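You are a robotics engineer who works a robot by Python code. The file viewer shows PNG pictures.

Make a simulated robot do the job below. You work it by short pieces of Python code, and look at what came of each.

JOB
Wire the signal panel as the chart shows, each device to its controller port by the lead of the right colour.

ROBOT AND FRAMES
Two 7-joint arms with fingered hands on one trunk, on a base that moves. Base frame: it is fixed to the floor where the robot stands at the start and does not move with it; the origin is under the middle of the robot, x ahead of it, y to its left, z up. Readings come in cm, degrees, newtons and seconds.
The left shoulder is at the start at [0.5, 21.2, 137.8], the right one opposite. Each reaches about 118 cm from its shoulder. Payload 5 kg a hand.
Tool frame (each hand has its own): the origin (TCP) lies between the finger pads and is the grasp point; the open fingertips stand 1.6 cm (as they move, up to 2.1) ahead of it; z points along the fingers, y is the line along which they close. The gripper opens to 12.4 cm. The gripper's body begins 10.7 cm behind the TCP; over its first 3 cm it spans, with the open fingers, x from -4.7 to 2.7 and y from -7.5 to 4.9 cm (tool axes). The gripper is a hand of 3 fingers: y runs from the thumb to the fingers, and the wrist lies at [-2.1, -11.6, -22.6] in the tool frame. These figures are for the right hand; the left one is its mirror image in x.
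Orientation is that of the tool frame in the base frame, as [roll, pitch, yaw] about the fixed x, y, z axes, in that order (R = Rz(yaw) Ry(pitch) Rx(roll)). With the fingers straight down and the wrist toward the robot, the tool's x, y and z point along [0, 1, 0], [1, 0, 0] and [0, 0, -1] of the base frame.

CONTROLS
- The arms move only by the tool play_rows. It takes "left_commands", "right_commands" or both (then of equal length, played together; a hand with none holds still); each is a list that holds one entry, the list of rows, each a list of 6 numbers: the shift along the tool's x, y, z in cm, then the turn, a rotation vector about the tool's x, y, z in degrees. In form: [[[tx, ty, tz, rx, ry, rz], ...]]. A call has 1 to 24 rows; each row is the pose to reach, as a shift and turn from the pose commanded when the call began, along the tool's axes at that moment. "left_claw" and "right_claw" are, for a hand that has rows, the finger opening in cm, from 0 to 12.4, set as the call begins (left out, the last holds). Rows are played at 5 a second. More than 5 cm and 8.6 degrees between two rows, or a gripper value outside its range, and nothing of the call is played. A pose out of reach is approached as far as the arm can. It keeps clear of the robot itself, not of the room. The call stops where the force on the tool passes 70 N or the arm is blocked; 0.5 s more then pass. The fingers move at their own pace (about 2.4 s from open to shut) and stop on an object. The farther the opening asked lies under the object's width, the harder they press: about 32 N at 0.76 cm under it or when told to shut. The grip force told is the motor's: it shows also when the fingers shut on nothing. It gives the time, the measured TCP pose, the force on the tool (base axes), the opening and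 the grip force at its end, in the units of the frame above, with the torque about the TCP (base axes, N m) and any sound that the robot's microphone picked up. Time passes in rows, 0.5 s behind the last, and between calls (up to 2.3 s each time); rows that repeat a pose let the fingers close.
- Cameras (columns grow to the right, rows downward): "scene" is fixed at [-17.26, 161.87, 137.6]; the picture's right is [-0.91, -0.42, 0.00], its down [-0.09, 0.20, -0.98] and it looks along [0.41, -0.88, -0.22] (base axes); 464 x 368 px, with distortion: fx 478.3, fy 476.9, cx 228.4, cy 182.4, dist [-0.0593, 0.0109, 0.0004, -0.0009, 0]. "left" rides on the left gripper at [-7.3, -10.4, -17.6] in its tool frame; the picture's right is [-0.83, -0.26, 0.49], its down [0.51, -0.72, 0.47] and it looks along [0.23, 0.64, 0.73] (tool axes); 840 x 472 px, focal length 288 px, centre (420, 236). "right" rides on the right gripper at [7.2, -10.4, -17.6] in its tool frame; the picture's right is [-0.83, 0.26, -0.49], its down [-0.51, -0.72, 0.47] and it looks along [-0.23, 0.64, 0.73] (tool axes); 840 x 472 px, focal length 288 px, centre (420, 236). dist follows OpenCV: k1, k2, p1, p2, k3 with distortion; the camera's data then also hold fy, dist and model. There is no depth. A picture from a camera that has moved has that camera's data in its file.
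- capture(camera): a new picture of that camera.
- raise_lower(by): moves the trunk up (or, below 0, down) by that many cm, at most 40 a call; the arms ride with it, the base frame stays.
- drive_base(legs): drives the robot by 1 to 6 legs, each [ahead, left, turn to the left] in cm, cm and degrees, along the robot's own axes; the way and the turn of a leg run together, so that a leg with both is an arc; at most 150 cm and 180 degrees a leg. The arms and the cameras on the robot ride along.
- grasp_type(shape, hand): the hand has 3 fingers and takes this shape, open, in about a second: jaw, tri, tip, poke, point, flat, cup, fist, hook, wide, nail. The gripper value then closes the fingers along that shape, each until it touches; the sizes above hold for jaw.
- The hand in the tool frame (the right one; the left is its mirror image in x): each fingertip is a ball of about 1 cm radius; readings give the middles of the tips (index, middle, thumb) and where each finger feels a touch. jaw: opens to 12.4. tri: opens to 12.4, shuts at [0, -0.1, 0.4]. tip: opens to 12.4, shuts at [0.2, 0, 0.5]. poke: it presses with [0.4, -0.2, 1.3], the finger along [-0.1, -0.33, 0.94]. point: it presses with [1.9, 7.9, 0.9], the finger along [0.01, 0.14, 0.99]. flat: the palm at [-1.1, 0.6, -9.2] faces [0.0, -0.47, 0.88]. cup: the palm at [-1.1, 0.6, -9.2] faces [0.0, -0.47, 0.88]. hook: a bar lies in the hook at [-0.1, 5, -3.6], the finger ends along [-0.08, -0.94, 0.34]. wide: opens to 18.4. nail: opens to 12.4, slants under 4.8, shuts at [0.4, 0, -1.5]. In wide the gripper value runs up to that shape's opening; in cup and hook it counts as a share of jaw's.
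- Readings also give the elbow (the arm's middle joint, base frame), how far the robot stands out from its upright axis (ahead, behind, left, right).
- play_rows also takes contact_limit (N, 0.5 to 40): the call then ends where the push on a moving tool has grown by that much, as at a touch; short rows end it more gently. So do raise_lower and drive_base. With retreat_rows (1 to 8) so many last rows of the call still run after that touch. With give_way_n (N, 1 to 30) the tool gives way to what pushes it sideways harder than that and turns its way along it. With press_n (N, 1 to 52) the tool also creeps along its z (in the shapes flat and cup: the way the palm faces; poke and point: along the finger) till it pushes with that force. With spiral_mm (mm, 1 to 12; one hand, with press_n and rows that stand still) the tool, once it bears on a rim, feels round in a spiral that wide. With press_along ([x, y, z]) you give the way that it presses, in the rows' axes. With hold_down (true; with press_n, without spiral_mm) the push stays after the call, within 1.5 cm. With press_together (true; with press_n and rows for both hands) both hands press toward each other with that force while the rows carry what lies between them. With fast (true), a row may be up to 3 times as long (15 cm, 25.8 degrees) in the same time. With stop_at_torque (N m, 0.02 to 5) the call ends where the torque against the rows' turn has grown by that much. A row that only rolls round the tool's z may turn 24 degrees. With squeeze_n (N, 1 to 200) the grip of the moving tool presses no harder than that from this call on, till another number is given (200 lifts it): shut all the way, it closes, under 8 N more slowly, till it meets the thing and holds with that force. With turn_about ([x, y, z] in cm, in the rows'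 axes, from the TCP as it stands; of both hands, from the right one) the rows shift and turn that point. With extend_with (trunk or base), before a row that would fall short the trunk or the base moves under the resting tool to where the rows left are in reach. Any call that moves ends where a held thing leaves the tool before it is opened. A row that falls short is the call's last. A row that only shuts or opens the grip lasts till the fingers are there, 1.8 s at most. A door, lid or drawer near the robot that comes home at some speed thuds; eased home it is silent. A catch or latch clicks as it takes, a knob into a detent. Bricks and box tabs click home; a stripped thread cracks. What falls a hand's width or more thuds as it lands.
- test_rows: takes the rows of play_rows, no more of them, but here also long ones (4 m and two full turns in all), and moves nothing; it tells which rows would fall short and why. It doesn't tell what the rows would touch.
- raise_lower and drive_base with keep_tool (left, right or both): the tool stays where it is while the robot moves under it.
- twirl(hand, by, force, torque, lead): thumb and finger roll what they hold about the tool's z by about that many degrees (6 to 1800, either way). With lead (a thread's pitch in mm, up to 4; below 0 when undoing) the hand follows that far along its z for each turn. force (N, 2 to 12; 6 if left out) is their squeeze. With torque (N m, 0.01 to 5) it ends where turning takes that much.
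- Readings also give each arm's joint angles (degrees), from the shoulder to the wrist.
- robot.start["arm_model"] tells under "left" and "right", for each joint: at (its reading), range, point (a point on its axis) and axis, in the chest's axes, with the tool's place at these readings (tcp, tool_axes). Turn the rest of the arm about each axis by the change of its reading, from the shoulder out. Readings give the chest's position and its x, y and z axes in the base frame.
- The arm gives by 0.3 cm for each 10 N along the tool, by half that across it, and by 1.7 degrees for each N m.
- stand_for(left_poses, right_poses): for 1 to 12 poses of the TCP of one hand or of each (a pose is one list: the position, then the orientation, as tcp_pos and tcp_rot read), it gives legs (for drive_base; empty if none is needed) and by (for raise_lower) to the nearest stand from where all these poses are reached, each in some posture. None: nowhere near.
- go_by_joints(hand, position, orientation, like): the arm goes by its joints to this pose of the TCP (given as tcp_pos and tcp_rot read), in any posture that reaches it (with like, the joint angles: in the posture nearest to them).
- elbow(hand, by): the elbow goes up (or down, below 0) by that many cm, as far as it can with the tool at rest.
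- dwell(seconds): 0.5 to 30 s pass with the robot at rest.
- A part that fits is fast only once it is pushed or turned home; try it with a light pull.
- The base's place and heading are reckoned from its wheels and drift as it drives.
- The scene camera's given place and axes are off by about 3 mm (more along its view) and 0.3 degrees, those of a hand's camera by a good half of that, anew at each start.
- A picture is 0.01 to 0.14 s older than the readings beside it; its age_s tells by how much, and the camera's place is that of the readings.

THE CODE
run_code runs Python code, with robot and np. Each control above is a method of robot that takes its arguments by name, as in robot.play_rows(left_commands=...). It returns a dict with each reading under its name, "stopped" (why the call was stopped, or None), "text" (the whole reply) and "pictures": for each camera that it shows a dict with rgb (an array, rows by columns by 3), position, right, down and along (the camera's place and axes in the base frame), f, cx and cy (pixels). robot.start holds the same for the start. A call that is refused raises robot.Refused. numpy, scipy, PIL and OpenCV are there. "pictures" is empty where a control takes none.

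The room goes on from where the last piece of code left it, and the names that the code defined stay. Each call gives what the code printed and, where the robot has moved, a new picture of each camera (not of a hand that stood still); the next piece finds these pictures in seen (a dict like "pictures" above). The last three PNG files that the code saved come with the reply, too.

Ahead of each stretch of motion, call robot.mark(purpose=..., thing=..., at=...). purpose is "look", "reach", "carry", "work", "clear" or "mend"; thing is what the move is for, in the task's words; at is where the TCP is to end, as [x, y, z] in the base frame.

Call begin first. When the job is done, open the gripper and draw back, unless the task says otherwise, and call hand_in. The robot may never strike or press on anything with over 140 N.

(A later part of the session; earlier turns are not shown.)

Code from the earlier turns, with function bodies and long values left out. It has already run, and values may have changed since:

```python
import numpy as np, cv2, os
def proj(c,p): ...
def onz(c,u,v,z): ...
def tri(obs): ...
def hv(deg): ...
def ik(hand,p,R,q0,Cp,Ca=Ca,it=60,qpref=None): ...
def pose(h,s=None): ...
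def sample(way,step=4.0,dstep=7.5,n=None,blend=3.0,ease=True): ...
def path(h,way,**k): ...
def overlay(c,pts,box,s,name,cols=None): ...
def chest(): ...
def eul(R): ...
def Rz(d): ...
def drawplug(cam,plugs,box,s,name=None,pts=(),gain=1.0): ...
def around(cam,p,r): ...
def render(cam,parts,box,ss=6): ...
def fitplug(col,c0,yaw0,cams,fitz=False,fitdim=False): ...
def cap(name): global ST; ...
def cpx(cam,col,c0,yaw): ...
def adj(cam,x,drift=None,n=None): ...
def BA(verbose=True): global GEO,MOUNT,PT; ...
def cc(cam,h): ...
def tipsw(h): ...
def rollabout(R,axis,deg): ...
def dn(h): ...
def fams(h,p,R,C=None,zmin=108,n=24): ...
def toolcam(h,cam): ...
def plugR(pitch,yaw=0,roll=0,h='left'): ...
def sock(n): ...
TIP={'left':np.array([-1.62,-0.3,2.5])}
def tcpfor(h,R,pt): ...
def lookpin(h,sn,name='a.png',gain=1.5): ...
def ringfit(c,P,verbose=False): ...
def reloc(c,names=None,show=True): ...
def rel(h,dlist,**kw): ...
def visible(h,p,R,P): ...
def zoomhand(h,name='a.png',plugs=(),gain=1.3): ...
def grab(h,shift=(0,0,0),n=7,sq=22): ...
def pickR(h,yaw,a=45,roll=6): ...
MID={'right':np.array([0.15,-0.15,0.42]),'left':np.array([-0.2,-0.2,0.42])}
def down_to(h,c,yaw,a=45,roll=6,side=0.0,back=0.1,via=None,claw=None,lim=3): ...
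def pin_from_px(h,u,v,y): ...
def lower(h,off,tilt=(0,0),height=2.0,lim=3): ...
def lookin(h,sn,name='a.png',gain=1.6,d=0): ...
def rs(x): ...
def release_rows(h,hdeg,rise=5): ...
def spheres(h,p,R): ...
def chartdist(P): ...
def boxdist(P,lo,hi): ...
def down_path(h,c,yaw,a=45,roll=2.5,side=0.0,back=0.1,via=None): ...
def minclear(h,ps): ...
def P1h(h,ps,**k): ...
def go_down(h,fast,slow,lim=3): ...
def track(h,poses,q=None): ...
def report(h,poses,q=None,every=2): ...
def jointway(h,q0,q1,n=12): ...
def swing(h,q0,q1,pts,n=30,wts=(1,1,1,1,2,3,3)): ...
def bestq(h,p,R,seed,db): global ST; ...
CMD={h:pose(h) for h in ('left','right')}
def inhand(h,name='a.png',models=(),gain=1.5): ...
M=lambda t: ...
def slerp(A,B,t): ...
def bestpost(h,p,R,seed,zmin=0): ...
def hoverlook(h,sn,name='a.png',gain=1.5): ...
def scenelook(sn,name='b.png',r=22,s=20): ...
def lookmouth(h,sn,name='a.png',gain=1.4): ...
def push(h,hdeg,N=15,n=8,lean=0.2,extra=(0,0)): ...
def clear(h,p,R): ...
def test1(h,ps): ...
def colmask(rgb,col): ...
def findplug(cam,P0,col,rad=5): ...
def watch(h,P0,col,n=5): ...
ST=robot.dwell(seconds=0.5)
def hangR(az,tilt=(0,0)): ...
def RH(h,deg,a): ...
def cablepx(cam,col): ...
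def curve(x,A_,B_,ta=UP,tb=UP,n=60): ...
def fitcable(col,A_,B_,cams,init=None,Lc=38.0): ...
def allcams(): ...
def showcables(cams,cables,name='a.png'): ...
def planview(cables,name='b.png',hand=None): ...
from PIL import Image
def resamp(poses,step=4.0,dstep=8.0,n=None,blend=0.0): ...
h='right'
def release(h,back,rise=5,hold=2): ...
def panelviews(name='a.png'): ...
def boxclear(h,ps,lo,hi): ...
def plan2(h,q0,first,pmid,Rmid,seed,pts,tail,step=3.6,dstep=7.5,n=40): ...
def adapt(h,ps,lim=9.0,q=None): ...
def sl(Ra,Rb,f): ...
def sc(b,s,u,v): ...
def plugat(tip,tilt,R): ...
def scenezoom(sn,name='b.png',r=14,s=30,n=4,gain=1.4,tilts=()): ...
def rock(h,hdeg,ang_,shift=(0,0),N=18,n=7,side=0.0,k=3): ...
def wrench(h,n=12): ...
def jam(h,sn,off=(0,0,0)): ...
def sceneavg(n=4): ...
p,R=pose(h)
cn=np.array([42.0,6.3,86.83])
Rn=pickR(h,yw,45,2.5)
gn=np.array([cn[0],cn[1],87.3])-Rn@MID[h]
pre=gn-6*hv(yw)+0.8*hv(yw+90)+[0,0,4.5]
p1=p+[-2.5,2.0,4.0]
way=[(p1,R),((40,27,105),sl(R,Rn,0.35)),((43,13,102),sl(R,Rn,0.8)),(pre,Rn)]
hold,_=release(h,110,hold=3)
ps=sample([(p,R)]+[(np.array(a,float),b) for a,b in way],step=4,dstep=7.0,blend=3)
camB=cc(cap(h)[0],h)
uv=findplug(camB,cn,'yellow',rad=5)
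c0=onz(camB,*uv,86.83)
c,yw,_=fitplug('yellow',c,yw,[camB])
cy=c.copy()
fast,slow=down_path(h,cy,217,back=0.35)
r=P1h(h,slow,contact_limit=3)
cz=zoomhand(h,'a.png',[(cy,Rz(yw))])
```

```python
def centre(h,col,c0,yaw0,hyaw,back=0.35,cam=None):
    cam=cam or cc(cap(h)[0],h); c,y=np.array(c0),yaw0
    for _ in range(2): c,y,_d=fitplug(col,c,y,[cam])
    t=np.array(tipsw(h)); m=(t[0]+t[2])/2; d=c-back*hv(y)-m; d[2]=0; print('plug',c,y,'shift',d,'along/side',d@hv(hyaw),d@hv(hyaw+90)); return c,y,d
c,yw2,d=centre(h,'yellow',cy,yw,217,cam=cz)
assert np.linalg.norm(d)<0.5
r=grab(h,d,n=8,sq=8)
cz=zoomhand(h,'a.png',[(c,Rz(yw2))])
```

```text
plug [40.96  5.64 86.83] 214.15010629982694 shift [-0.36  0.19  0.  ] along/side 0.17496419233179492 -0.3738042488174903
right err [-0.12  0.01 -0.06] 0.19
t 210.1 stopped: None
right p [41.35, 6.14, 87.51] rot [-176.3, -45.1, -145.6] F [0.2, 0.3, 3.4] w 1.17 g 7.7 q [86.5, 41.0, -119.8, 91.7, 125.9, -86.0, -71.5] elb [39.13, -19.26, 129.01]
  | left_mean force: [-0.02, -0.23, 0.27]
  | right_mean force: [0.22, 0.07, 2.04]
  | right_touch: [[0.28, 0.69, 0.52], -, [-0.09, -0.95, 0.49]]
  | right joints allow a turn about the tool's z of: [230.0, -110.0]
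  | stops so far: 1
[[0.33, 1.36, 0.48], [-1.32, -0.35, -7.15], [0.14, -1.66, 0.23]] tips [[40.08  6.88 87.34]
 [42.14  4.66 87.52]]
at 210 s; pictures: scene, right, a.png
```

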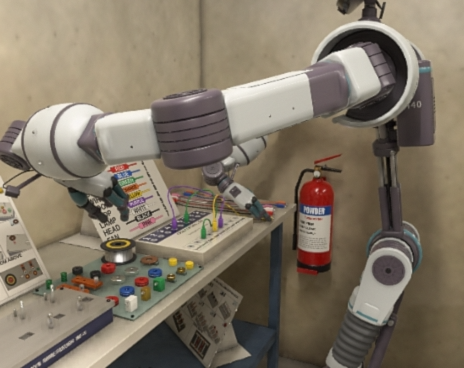

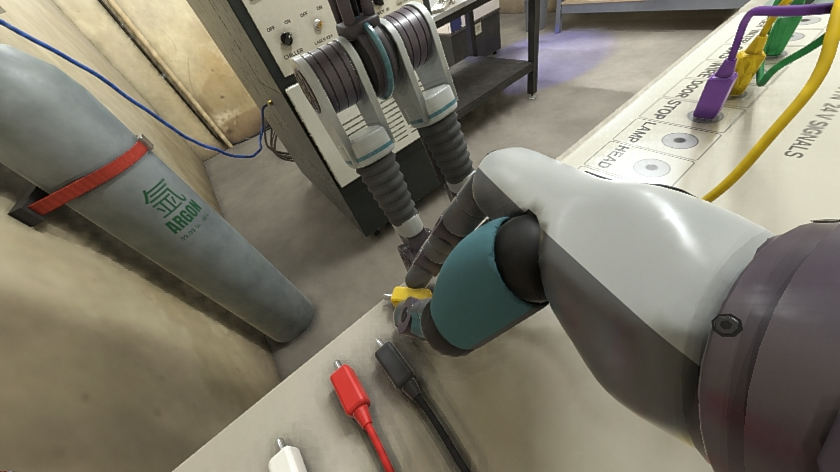

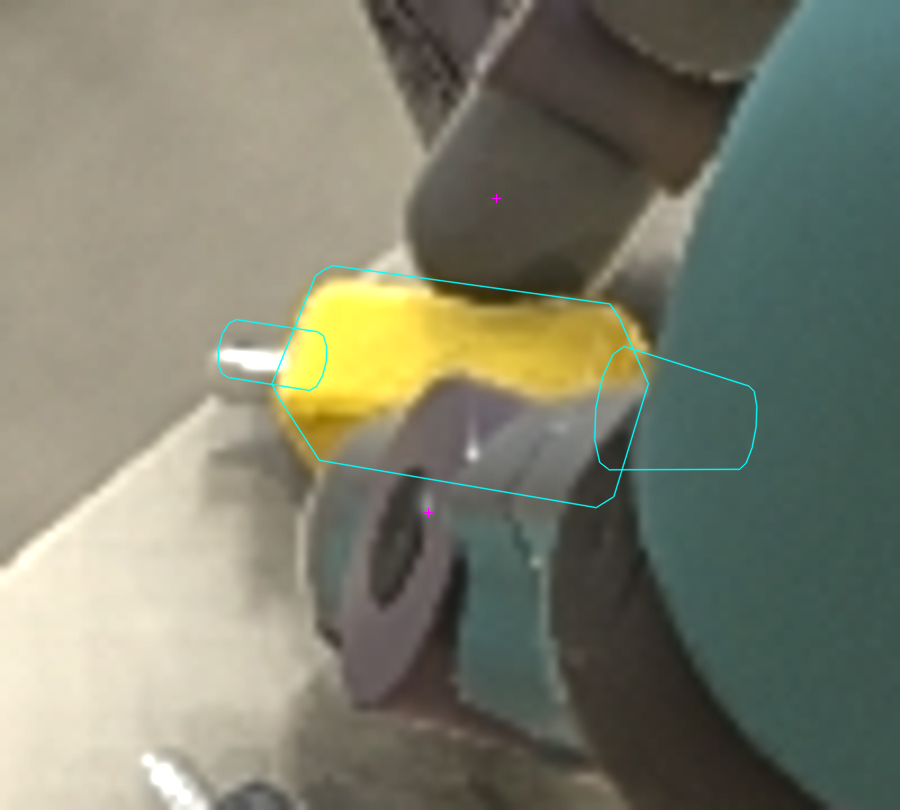

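```python
TIP['right']=np.array([1.65,-0.2,2.6])
p,R=pose(h); CMD[h]=(p-0.035*np.array(ST[h+'_wrist_force']),R)
Rc=RH(h,266,45); hov=tcpfor(h,Rc,sock('c8')+[0,-0.15,1.7])
way=[(p+[0.3,0,3.5],R),((52,9,97.5),sl(R,Rc,0.55)),((60.3,16,95.8),Rc),(hov,Rc)]
ps=adapt(h,path(h,way,step=3.6,dstep=7.0,blend=3),10)
tr=report(h,ps,every=3); print(len(ps),test1(h,ps))
```

```text
0 ok [41.  6. 89.] [  88.   42. -120.   93.  126.  -87.  -71.] dq 1 E [ 39. -20. 130.] W [ 62.   8. 104.]
3 ok [45.  7. 93.] [  91.   46. -114.   97.  126.  -87.  -85.] dq 6 E [ 38. -22. 132.] W [ 63.   7. 111.]
6 ok [49.  8. 96.] [  91.   49. -108.   97.  126.  -86. -103.] dq 6 E [ 36. -24. 133.] W [ 65.   5. 116.]
9 ok [53. 10. 97.] [  89.   51. -102.   96.  128.  -85. -123.] dq 7 E [ 35. -25. 132.] W [ 66.   3. 118.]
12 ok [57. 13. 97.] [  84.   50.  -97.   91.  131.  -83. -144.] dq 7 E [ 35. -25. 130.] W [ 68.   1. 116.]
15 ok [60. 18. 96.] [  79.   46.  -92.   84.  134.  -83. -164.] dq 5 E [ 36. -22. 126.] W [ 71.   3. 113.]
17 ok [60. 23. 95.] [  78.   42.  -92.   85.  134.  -79. -161.] dq 1 E [ 38. -20. 125.] W [ 70.   8. 112.]
{'chart': (9.9, 22, 17), 'wall': (16.8, 22, 15), 'panel': (3.0, 6, 17), 'table': (1.5, 6, 0)}
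18 every row is in reach
at 210 s; pictures: scene
```

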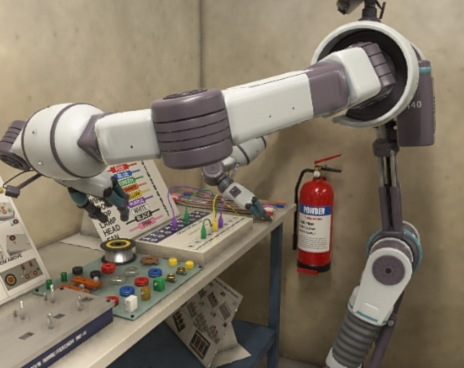

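```python
robot.mark(purpose='carry',thing='yellow lead plug to controller port 8',at=[float(x) for x in hov])
r=P1h(h,ps,rc=0,squeeze_n=20); print(r['right_fingertips'],r['right_torque'])
cam,c=hoverlook(h,'c8','a.png',gain=1.2); cs,b=scenezoom('c8','b.png',r=18,s=22)
cl=reloc(cc(cap('left')[0],'left'),show=True)
bl=around(cl,sock('c8')+[0,0,3],18)
overlay(cl,[sock('c8')+[0,0,z] for z in range(7)],bl,22,'c.png')
```

```text
right err [ 0.02 -0.13  0.1 ] 0.14
t 214.4 stopped: None
right p [59.91, 22.8, 94.8] rot [-179.9, 45.1, -94.0] F [-0.7, -0.8, -0.1] w 1.09 g 8.8 q [75.7, 42.1, -88.8, 85.2, 131.7, -80.4, -159.9] elb [37.4, -19.87, 124.07]
  | right_touch: [[0.21, 0.79, 0.56], -, [0.07, -0.74, 0.23]]
  | right joints allow a turn about the tool's z of: [180.0, -30.0]
  | stops so far: 1
[[0.33, 1.36, 0.48], [-1.32, -0.35, -7.15], [0.11, -1.56, 0.35]] [-0.03, 0.02, -0.01]
reloc [('c2', [0.04, 0.21]), ('c7', [0.05, -0.01]), ('d7', [-0.05, -0.02]), ('d8', [-0.05, -0.03]), ('d9', [-0.04, -0.07])] [-0.1   0.18 -0.07 -0.04 -0.    0.02] 0.08687188002622293
reloc [('c1', [-0.21, -0.17]), ('c2', [-0.22, -0.18]), ('c3', [-0.23, -0.18])] [ 0.11  0.02 -0.04  0.04 -0.04  0.09] 0.040466282335046344
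at 214 s; pictures: scene, right, a.png, b.png, c.png
```

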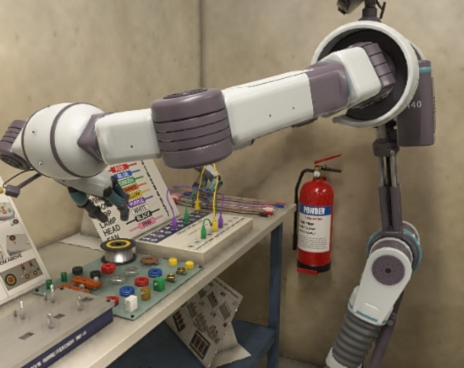

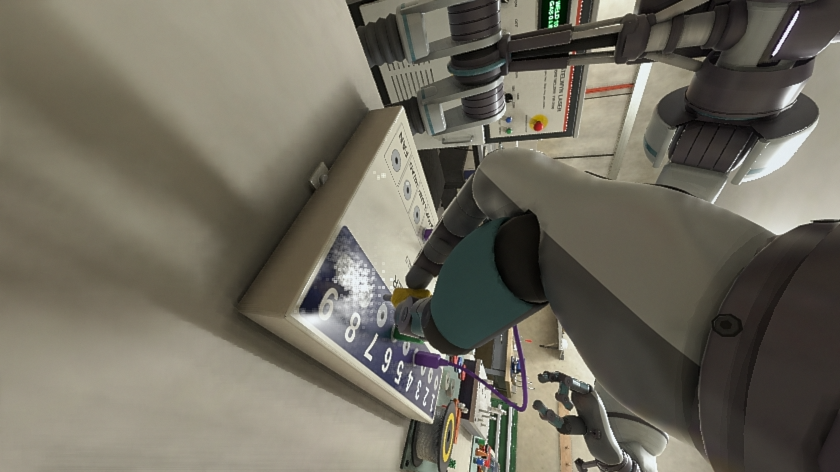

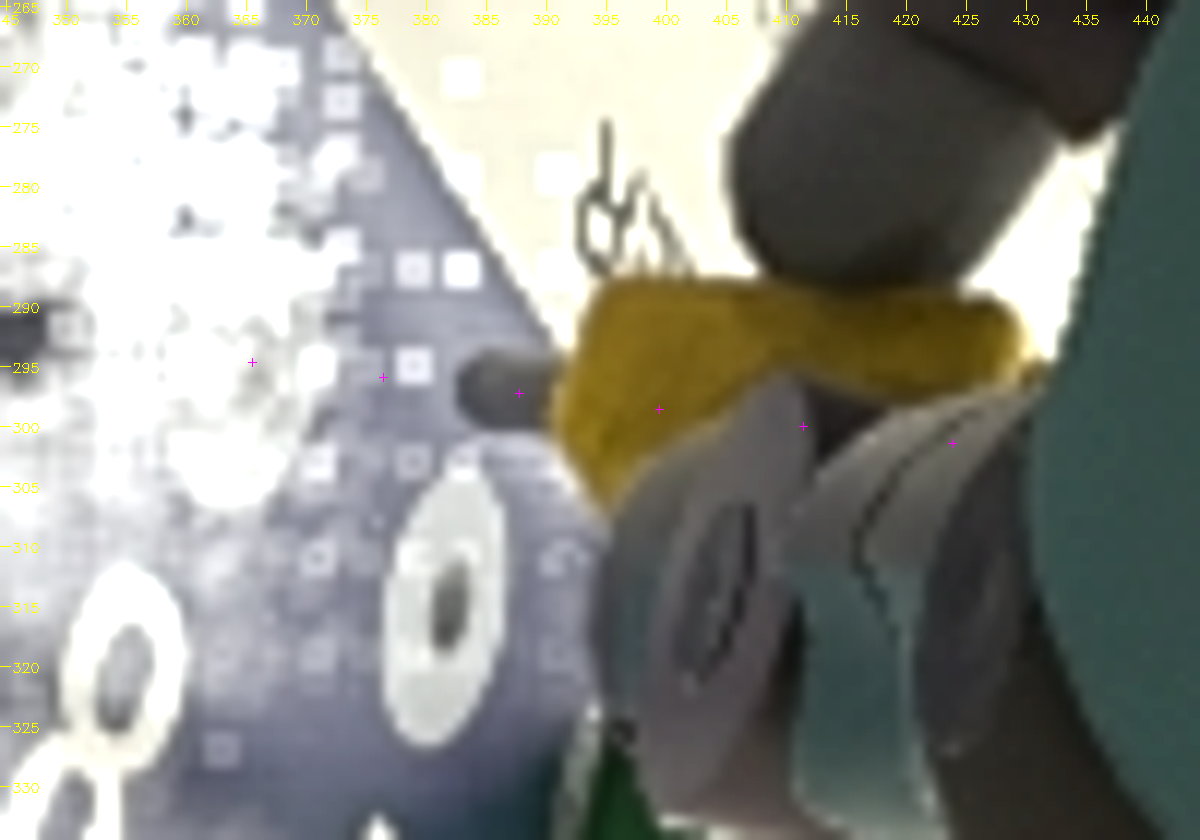

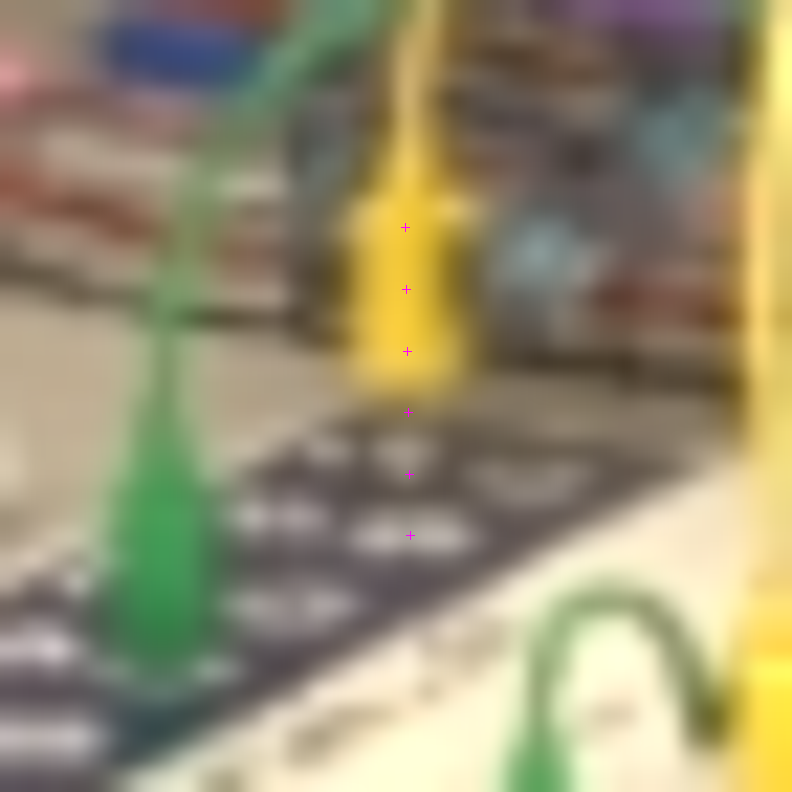

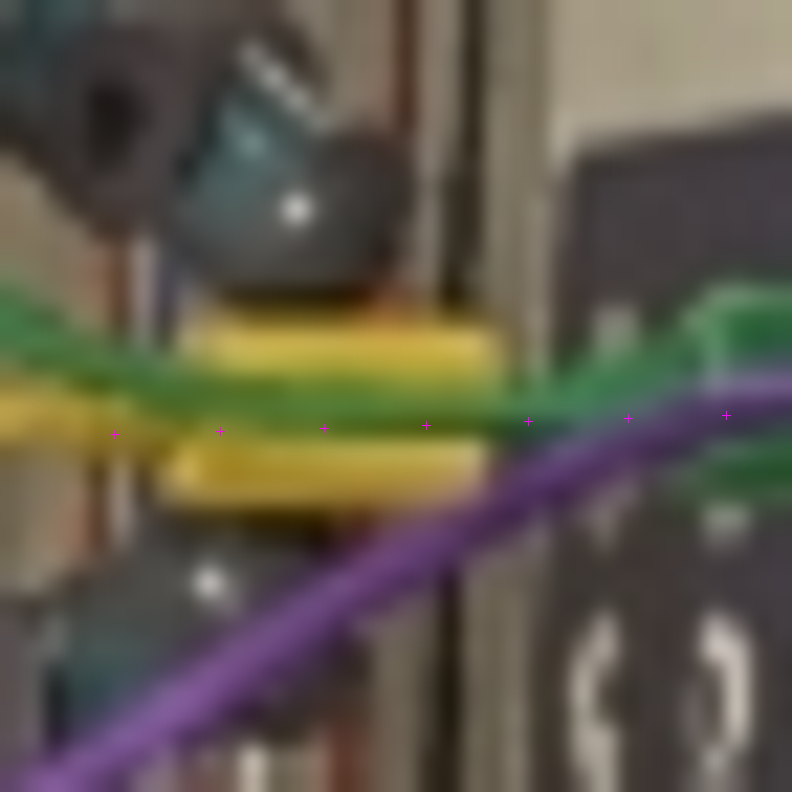

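```python
P,e=tri([(c,382.8,296.8),(cs,*sc(b,22,404,385+60))]); print(P-sock('c8'),e)
P2,e=tri([(c,382.8,296.8),(cl,*sc(bl,22,570,411))]); print(P2-sock('c8'),e)
for z in (1.4,1.5,1.6,1.7): print(z,onz(c,382.8,296.8,90+z)-sock('c8'))
print((proj(cl,sock('c6')+[0,0,2.9])-np.array(bl[:2])+0.5)*22, (proj(c,sock('c7'))))
```

```text
[-0.02  0.12  1.5 ] [0.02, 0.02]
[-0.03  0.01  1.57] [0.04, 0.04]
1.4 [-0.13  0.29  1.4 ]
1.5 [-0.04  0.11  1.5 ]
1.6 [ 0.04 -0.07  1.6 ]
1.7 [ 0.12 -0.25  1.7 ]
[690.25 405.41] [382.  315.2]
at 214 s; pictures: none, as the robot has not moved
```

```python
robot.mark(purpose='work',thing='yellow lead plug into controller port 8',at=[60.1,23.0,92.4])
CMD[h]=(pose(h)[0],CMD[h][1])
r=lower(h,(-0.05,0.05),(-4.5,-2.5),1.53)
c2=lookmouth(h,'c8','a.png',gain=1.2); off=c2['position']-cc(cap(h)[0],h)['position']; jam(h,'c8',off)
def leftlook(sn,name='c.png'):
    cl=reloc(cc(cap('left')[0],'left'),show=False); bl=around(cl,sock(sn)+[0,0,2],16)
    overlay(cl,[sock(sn)+[0,0,z] for z in range(6)],bl,20,name); return cl,bl
cs,b=scenezoom('c8','b.png',r=14,s=22)
```

```text
right err [0.04 0.13 0.65] 0.24
t 216.4 stopped: stopped in row 8 (right hand): the force on the tool changed by as much as was asked; the commanded pose now lies on the row's line, as far along as the tool got
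right p [60.24, 23.01, 92.96] rot [174.5, 42.1, -97.8] F [-1.2, 0.1, -1.3] w 1.23 g 12.9 q [75.1, 39.2, -89.2, 80.6, 132.2, -83.7, -157.8] elb [38.67, -18.13, 123.34]
  | right_touch: [[0.3, 0.7, 0.49], -, [0.03, -0.7, 0.33]]
  | right joints allow a turn about the tool's z of: [180.0, -30.0]
  | stops so far: 1
  | stopped in row 8 (right hand): the force on the tool changed by as much as was asked; the commanded pose now lies on the row's line, as far along as the tool got
sank 1.875794628912601
F [-1.2  0.1 -1.3] T [0. 8. 1.] top pressed toward (N cm): [-4.3  0.4]
at 217 s; pictures: scene, right, a.png, b.png
```

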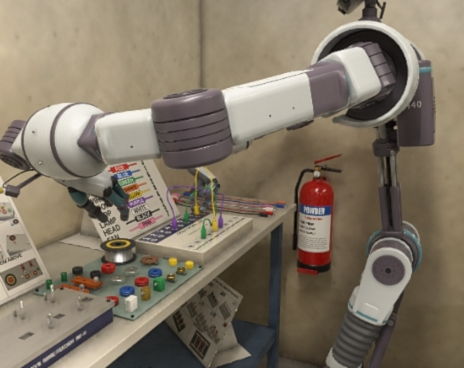

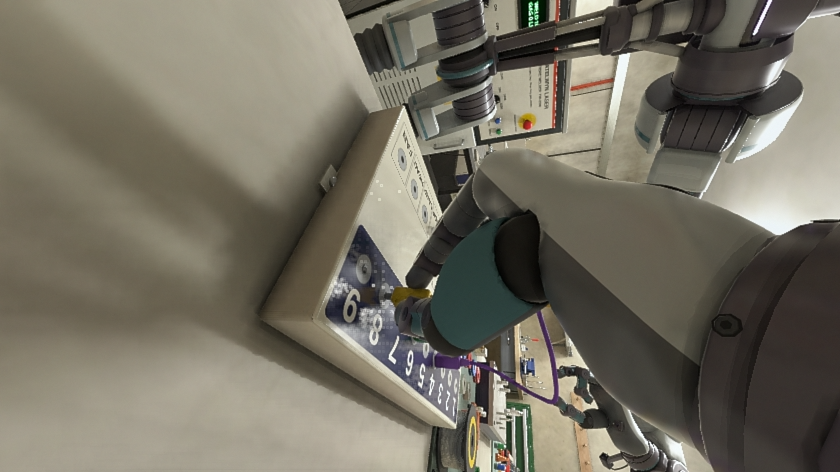

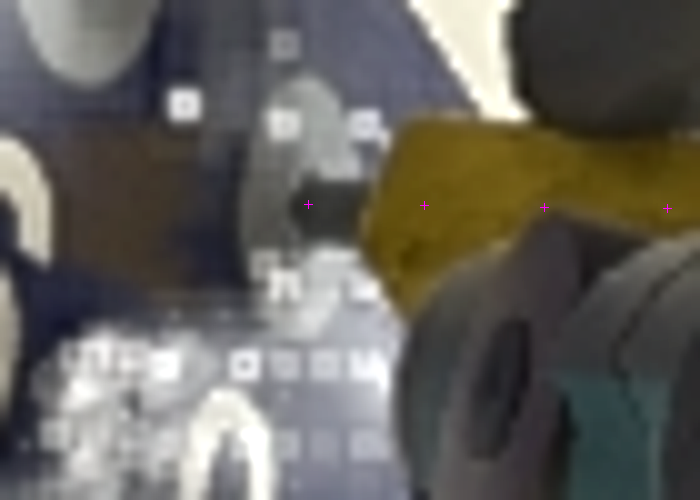

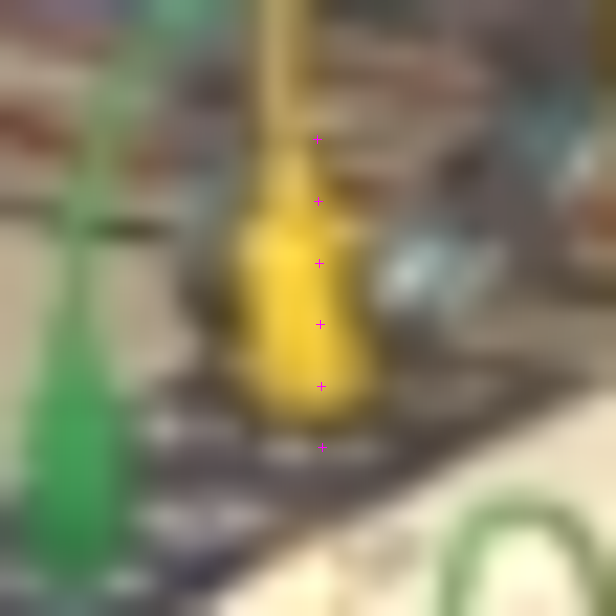

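```python
r=push(h,266,N=16,lean=0.2,n=6); jam(h,'c8',off)
c2=lookin(h,'c8','a.png',gain=1.4,d=0.0); print(np.array(tipsw(h))-sock('c8')+off); cs,b=scenezoom('c8','b.png',r=14,s=22)
```

```text
right err [-0.1  -0.2  -0.67] 0.23
t 218.1 stopped: None
right p [60.15, 23.01, 92.29] rot [174.4, 42.2, -97.9] F [-2.1, -4.2, 9.6] w 1.23 g 20.3 q [74.3, 38.7, -89.0, 79.7, 131.8, -83.9, -158.4] elb [38.74, -17.3, 122.24]
  | left_mean force: [-0.25, -0.14, 0.16]
  | right_mean force: [-3.15, -3.67, 10.63]
  | right_touch: [[0.25, 0.76, 0.52], -, [-0.03, -0.6, 0.21]]
  | right joints allow a turn about the tool's z of: [180.0, -30.0]
  | stops so far: 1
no snap [[0.33, 1.36, 0.48], [-1.32, -0.35, -7.15], [-0.08, -1.4, 0.1]]
F [-2.1 -4.2  9.6] T [-1.  9.  3.] top pressed toward (N cm): [-4.7  3.8]
[[-1.47 -0.37  1.73]
 [ 0.44 -4.44  8.34]
 [ 1.32 -0.53  2.08]]
at 218 s; pictures: scene, right, a.png, b.png
```

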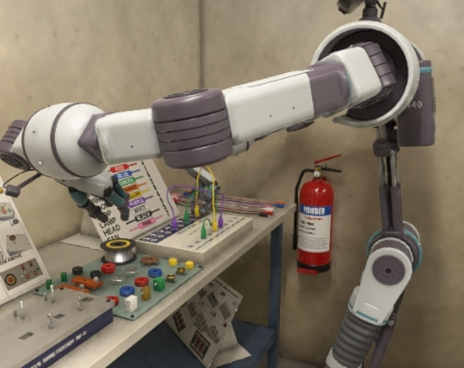

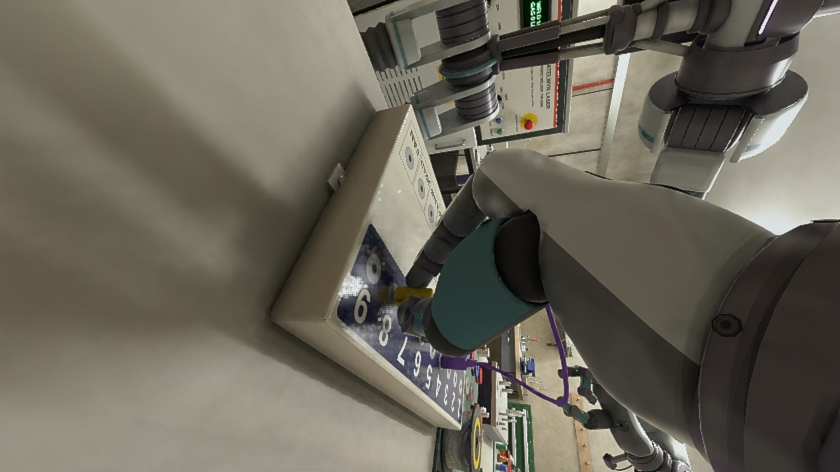

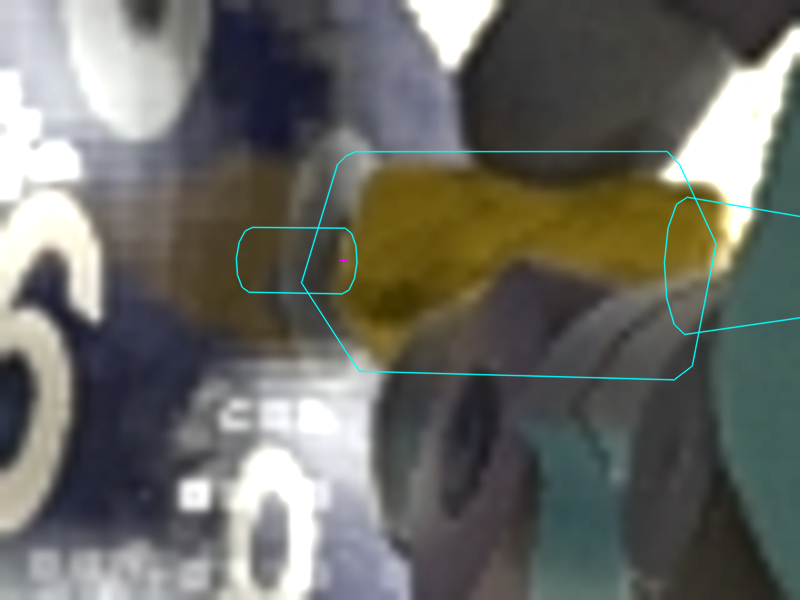

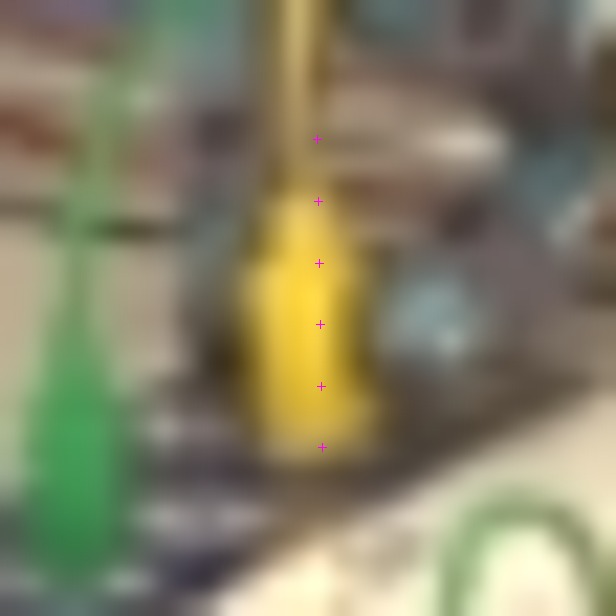

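```python
r=push(h,266,N=18,lean=0.0,n=6); jam(h,'c8',off)
c2=lookin(h,'c8','a.png',gain=1.4,d=0.0); print(np.array(tipsw(h))-sock('c8')+off)
```

```text
right err [-0.01 -0.14 -0.33] 0.14
t 219.7 stopped: None
right p [60.14, 22.87, 91.96] rot [174.5, 42.3, -97.9] F [-2.7, -6.0, 17.2] w 1.28 g 19.9 q [74.0, 38.7, -88.8, 79.4, 131.6, -83.9, -158.8] elb [38.93, -17.63, 122.59]
  | left_mean force: [0.0, 0.13, -0.27]
  | right_mean force: [-3.65, -5.37, 14.16]
  | right_touch: [[0.09, 0.75, 0.57], -, [-0.14, -0.61, 0.2]]
  | right joints allow a turn about the tool's z of: [180.0, -30.0]
  | heard: snap
  | stops so far: 1
SNAP [[0.33, 1.36, 0.48], [-1.32, -0.35, -7.15], [-0.08, -1.3, 0.23]]
F [-2.7 -6.  17.2] T [7. 8. 1.] top pressed toward (N cm): [-4.   7.5]
[[-1.48 -0.51  1.4 ]
 [ 0.41 -4.59  8.  ]
 [ 1.21 -0.57  1.67]]
at 220 s; pictures: scene, right, a.png
```

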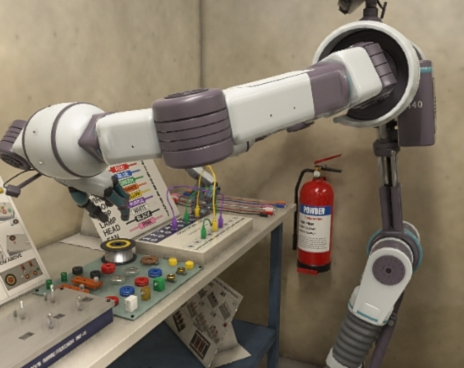

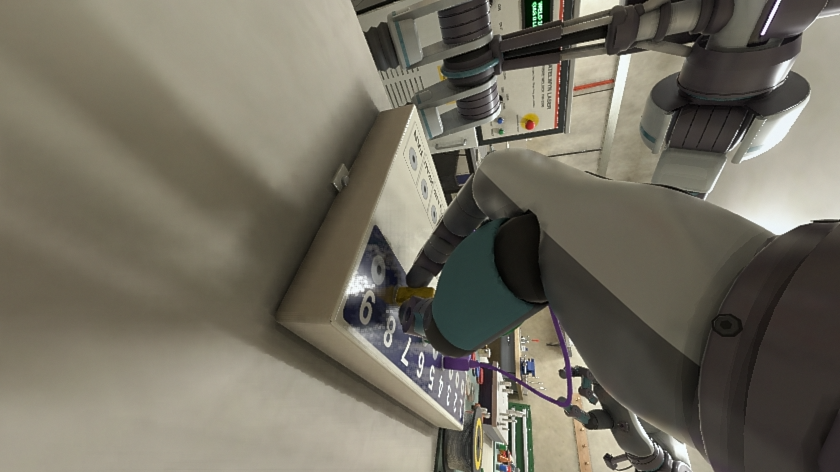

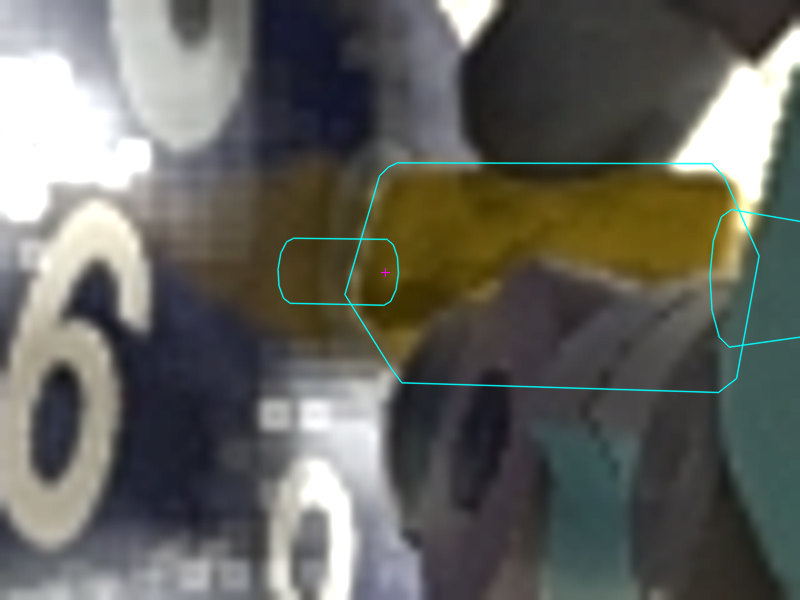

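```python
def plan_far(col,yaw,pts,back=(0.6,-6,6),seed=(66,40,-87,93,10,-77,159),c=None):
    p,R=pose(h); c=PT['far_'+col] if c is None else c
    Rf=pickR(h,yaw,45,2.5); gf=np.array([c[0],c[1],87.3])-Rf@MID[h]; pre=gf-6.0*hv(yaw)+0.8*hv(yaw+90)+[0,0,3.5]
    p1=p+np.array(back); q1=track(h,sample([(p,R),(p1,R)]))[-1]['q']; C,A=chest()
    qf,ok=ik(h,pre,Rf,seed,C,A); assert ok
    sw=swing(h,q1,qf,[p1]+[np.array(x,float) for x in pts]+[pre],n=40)
    ps=sample([(p,R)]+sw,step=4.0,dstep=8.3,blend=1.5); return ps,gf,p1
ps,gf,p1=plan_far('black',12,[(63,8,102),(72,1,100)])
tr=report(h,ps,every=3); print(len(ps),boxclear(h,ps,(46,22,90),(62,43,108)))
```

```text
0 ok [60. 21. 93.] [  75.   40.  -88.   80.  132.  -85. -159.] dq 1 E [ 38. -19. 123.] W [ 72.   7. 111.]
3 ok [61. 16. 99.] [  81.   45.  -90.   84.  131.  -87. -145.] dq 8 E [ 37. -22. 128.] W [ 72.   3. 118.]
6 ok [ 62.  13. 100.] [  88.   45.  -95.   88.  124.  -83. -120.] dq 8 E [ 38. -22. 132.] W [ 71.   5. 122.]
9 ok [ 62.  11. 101.] [  93.   46. -100.   91.  118.  -79.  -95.] dq 8 E [ 38. -22. 135.] W [ 70.   6. 124.]
12 ok [ 63.   8. 101.] [  97.   45. -105.   93.  111.  -75.  -70.] dq 8 E [ 38. -22. 137.] W [ 70.   7. 126.]
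15 ok [ 65.   7. 101.] [ 100.   45. -109.   93.  103.  -71.  -45.] dq 8 E [ 38. -22. 139.] W [ 70.   7. 126.]
18 ok [ 67.   5. 101.] [ 103.   45. -112.   93.   95.  -68.  -19.] dq 9 E [ 38. -22. 140.] W [ 70.   6. 126.]
21 ok [ 69.   4. 101.] [ 104.   45. -115.   93.   87.  -66.    7.] dq 9 E [ 38. -22. 141.] W [ 70.   6. 126.]
24 ok [ 71.   2. 100.] [ 105.   46. -116.   94.   76.  -65.   35.] dq 9 E [ 38. -22. 141.] W [ 69.   5. 125.]
27 ok [73.  1. 99.] [ 104.   47. -117.   96.   65.  -66.   64.] dq 10 E [ 37. -23. 140.] W [ 67.   5. 124.]
30 ok [75.  1. 97.] [ 100.   48. -115.   98.   52.  -68.   93.] dq 10 E [ 37. -24. 138.] W [ 65.   5. 121.]
33 ok [77.  1. 95.] [  94.   48. -112.   99.   40.  -70.  122.] dq 9 E [ 36. -24. 135.] W [ 63.   6. 116.]
36 ok [79.  1. 93.] [  86.   47. -109.   98.   27.  -73.  150.] dq 9 E [ 36. -23. 130.] W [ 62.   7. 111.]
39 ok [81.  1. 91.] [  79.   45. -105.   96.   17.  -75.  172.] dq 4 E [ 36. -22. 126.] W [ 61.   8. 106.]
{'chart': (7.0, 10, 22), 'wall': (10.2, 6, 39), 'panel': (1.6, 0, 0), 'table': (3.4, 6, 39)}
40 [-1.1, 1.7, 3.9, 4.6, 4.5, 4.4, 4.4, 4.4, 4.5, 4.6, 4.6, 4.5, 4.8, 5.4, 5.7, 6.3, 7.3, 8.5, 10.0, 11.6, 13.1, 14.5, 14.0, 13.4, 12.8, 12.4, 12.2, 12.0, 12.0, 12.1, 12.2, 12.3, 12.4, 12.4, 11.3, 10.4, 9.5, 8.8, 8.3, 8.1]
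at 220 s; pictures: none, as the robot has not moved
```

```python
ps,gf,p1=plan_far('black',8,[(63,8,102),(72,1,100)],seed=(72,42,-95,95,14,-76,165),c=np.array([87.0,1.9,86.83]))
hold,_=release(h,266,hold=3)
robot.mark(purpose='clear',thing='yellow lead plug in port 8',at=[float(x) for x in p1])
r=P1h(h,hold+ps[:3],rc=2.5,quiet=True); print(r['stopped'],r['right_wrist_force'],len(ps))
panelviews('c.png')
```

```text
None [0.0, -0.7, -0.1] 41
at 221 s; pictures: scene, right, c.png
```

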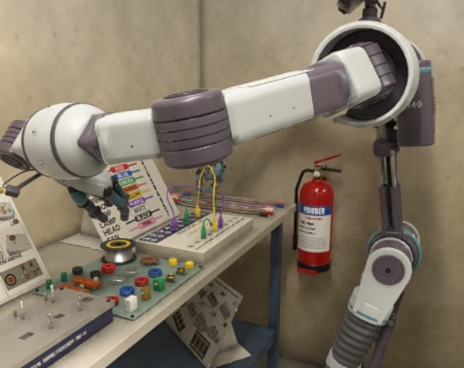

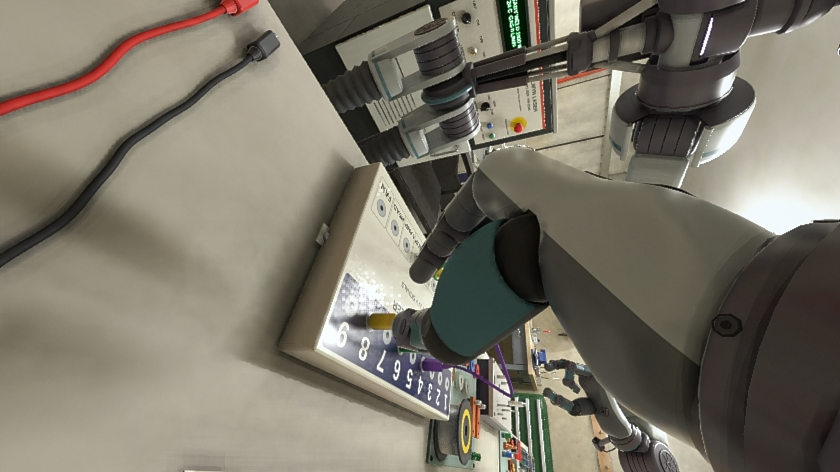

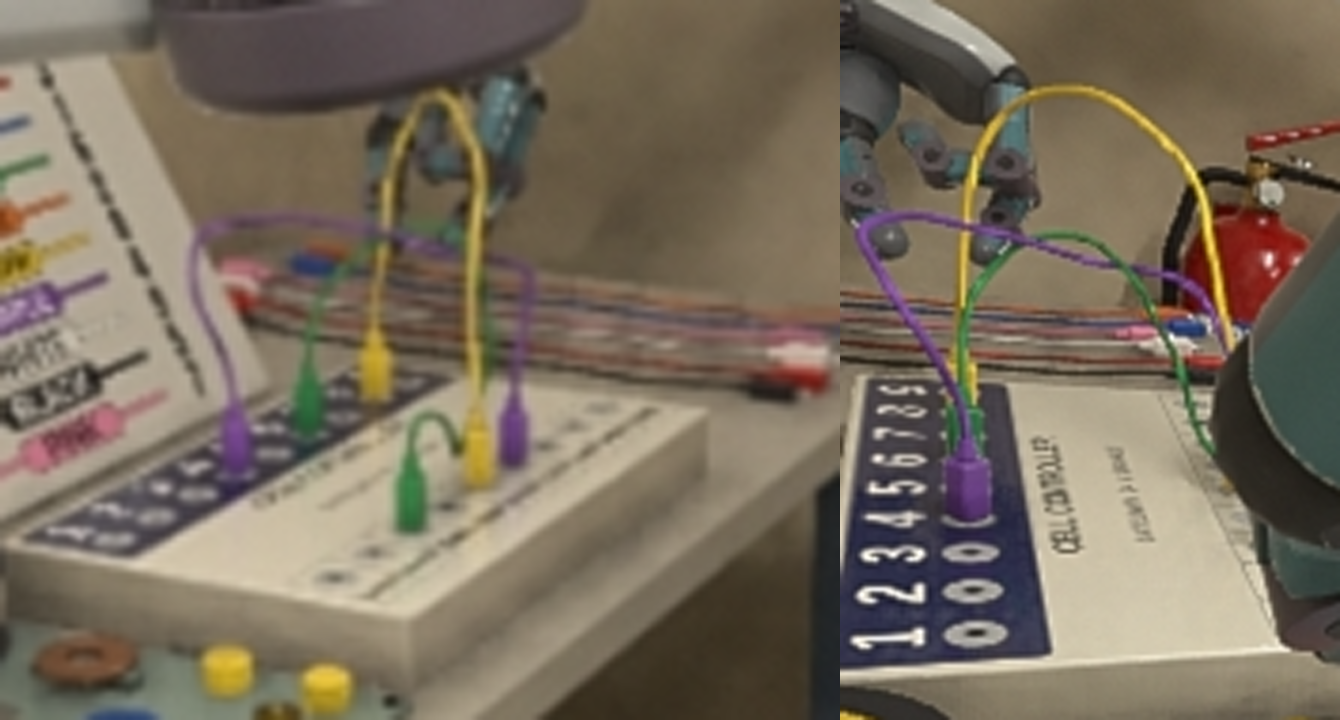

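```python
robot.mark(purpose='reach',thing='black lead, far plug',at=[float(x) for x in gf])
r=P1h(h,ps[3:21],quiet=True); camA=cc(cap(h)[0],h); print(r['stopped'],r['right_elbow'])
t=test1(h,ps[21:]); print(t)
if not r['stopped'] and 'every row' in t:
    r=P1h(h,ps[21:])
camB=cc(cap(h)[0],h)
drawplug(camB,[(np.array([87.0,1.7,86.83]),Rz(0))],(330,240,450,340),9,'a.png',pts=tipsw(h),gain=1.8)
Image.fromarray(camA['rgb']).save('b.png')
```

```text
None [39.5, -20.38, 141.11]
every row is in reach
right err [0.02 0.17 0.17] 0.41
t 230.0 stopped: None
right p [80.58, 1.82, 91.16] rot [-176.6, -44.6, 5.8] F [0.5, 0.8, -0.8] w 2.48 g 0.1 q [75.2, 44.3, -98.8, 95.1, 16.2, -79.6, 170.3] elb [36.22, -21.62, 123.99]
  | right joints allow a turn about the tool's z of: [200.0, -180.0]
  | stops so far: 1
at 230 s; pictures: scene, right, a.png, b.png
```

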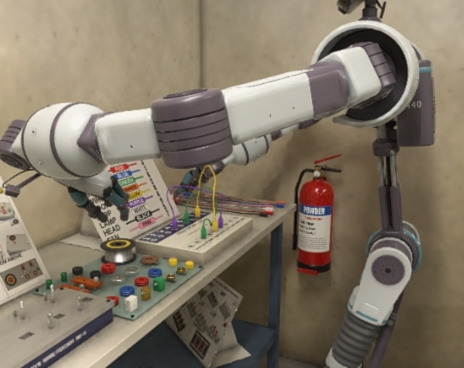

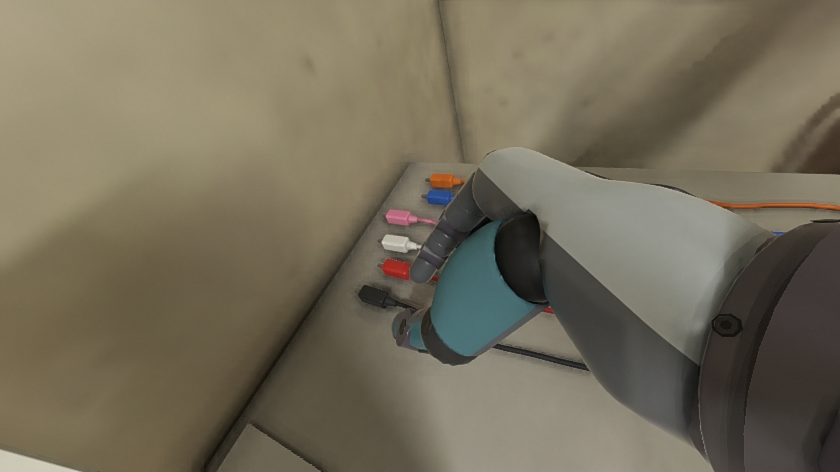

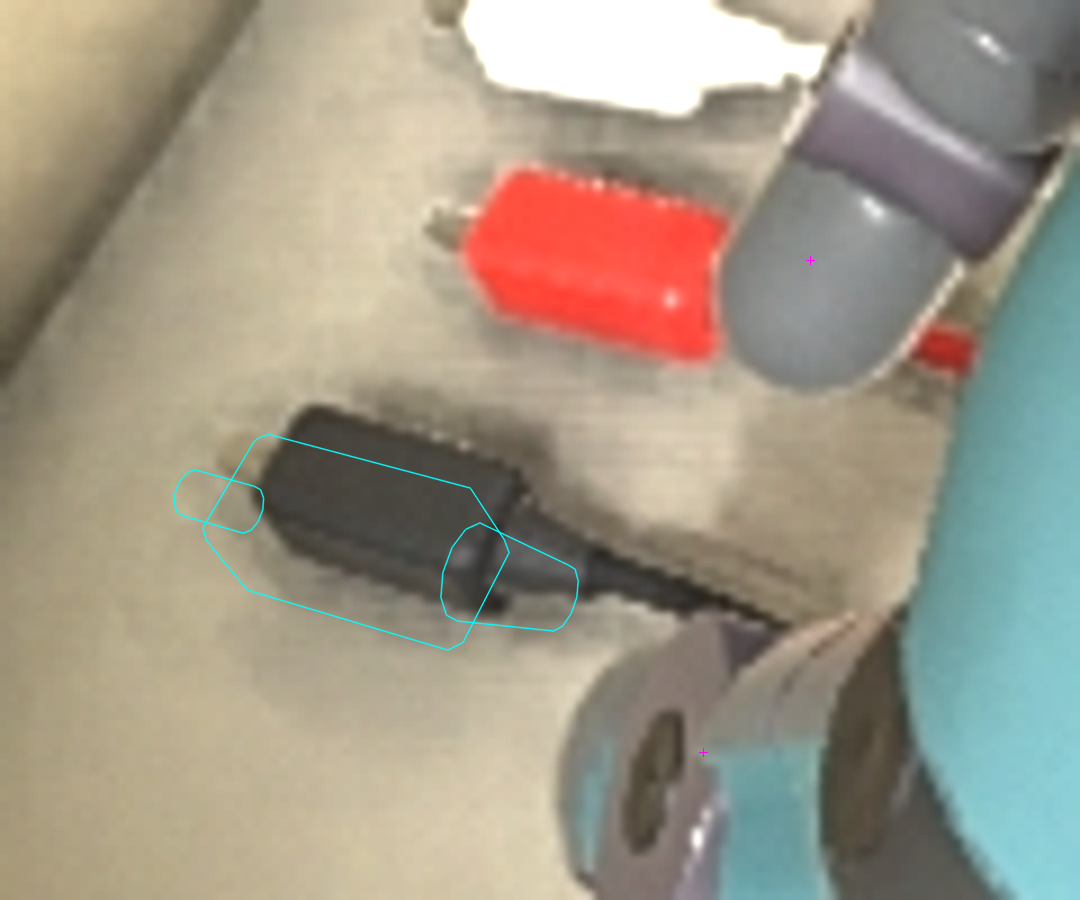

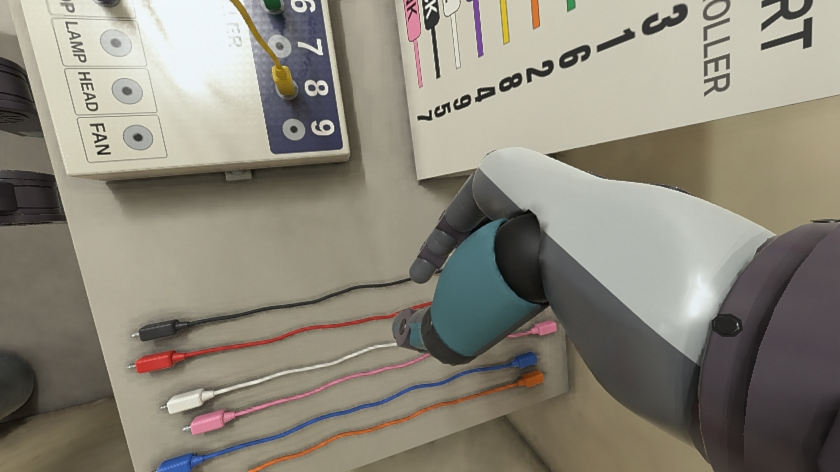

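```python
cb=onz(camB,330+(385+0.5)/9-0.5,240+(508+0.5)/9-0.5,86.83); print(cb)
cb2,yb,_=fitplug('black',cb,0,[camB]); print(cb2,yb)
cr,yr,_=fitplug('red',onz(camB,396,269,86.83),0,[camB]); print(cr,yr)
cw,yw_,_=fitplug('white',onz(camB,394,243,86.83),0,[camB]); print(cw,yw_)
drawplug(camB,[(cb,Rz(-3)),(cr,Rz(yr)),(cw,Rz(yw_))],(330,220,450,320),9,'a.png',gain=1.6)
```

```text
[86.87  1.28 86.83]
[86.6   1.24 86.83] 1.3890178676939837
[85.99 -2.14 86.83] -4.432517329713837
[87.56 -5.24 86.83] 0.9721512500471579
at 230 s; pictures: a.png
```

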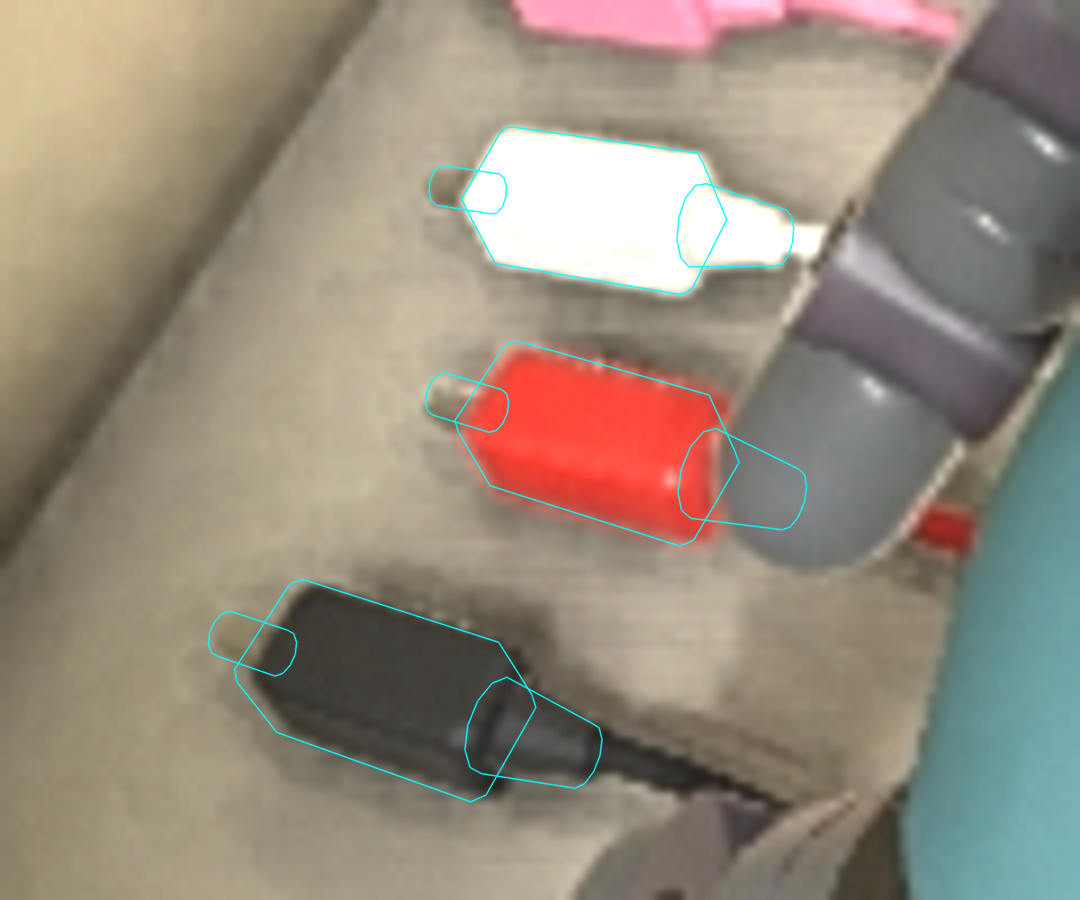

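```python
cy=np.array([86.75,1.26,86.83])
fast,slow=down_path(h,cy,3,back=0.35,side=0.15)
print(minclear(h,fast+slow),len(fast),test1(h,fast+slow))
r=P1h(h,fast,rc=2.1); print(r['right_fingertips'])
cz=zoomhand(h,'a.png',[(cy,Rz(-1))],gain=1.7); print(np.array(tipsw(h))[[0,2]])
```

```text
{'chart': (3.3, 23, 9), 'wall': (5.1, 6, 3), 'panel': (8.4, 22, 9), 'table': (-0.5, 6, 9)} 4 every row is in reach
right err [0.01 0.08 0.13] 0.2
t 231.5 stopped: None
right p [86.01, 1.29, 88.51] rot [-176.6, -44.8, 0.7] F [0.2, -0.4, -0.2] w 1.98 g 0.1 q [66.7, 37.6, -85.4, 82.2, 12.5, -79.5, 164.4] elb [36.8, -16.84, 117.5]
  | right joints allow a turn about the tool's z of: [190.0, -180.0]
  | stops so far: 1
[[0.23, 1.96, 0.45], [-1.28, -0.35, -5.7], [-0.02, -2.08, 0.37]]
[[86.6  -0.63 88.27]
 [86.14  3.39 88.32]]
at 231 s; pictures: scene, right, a.png
```

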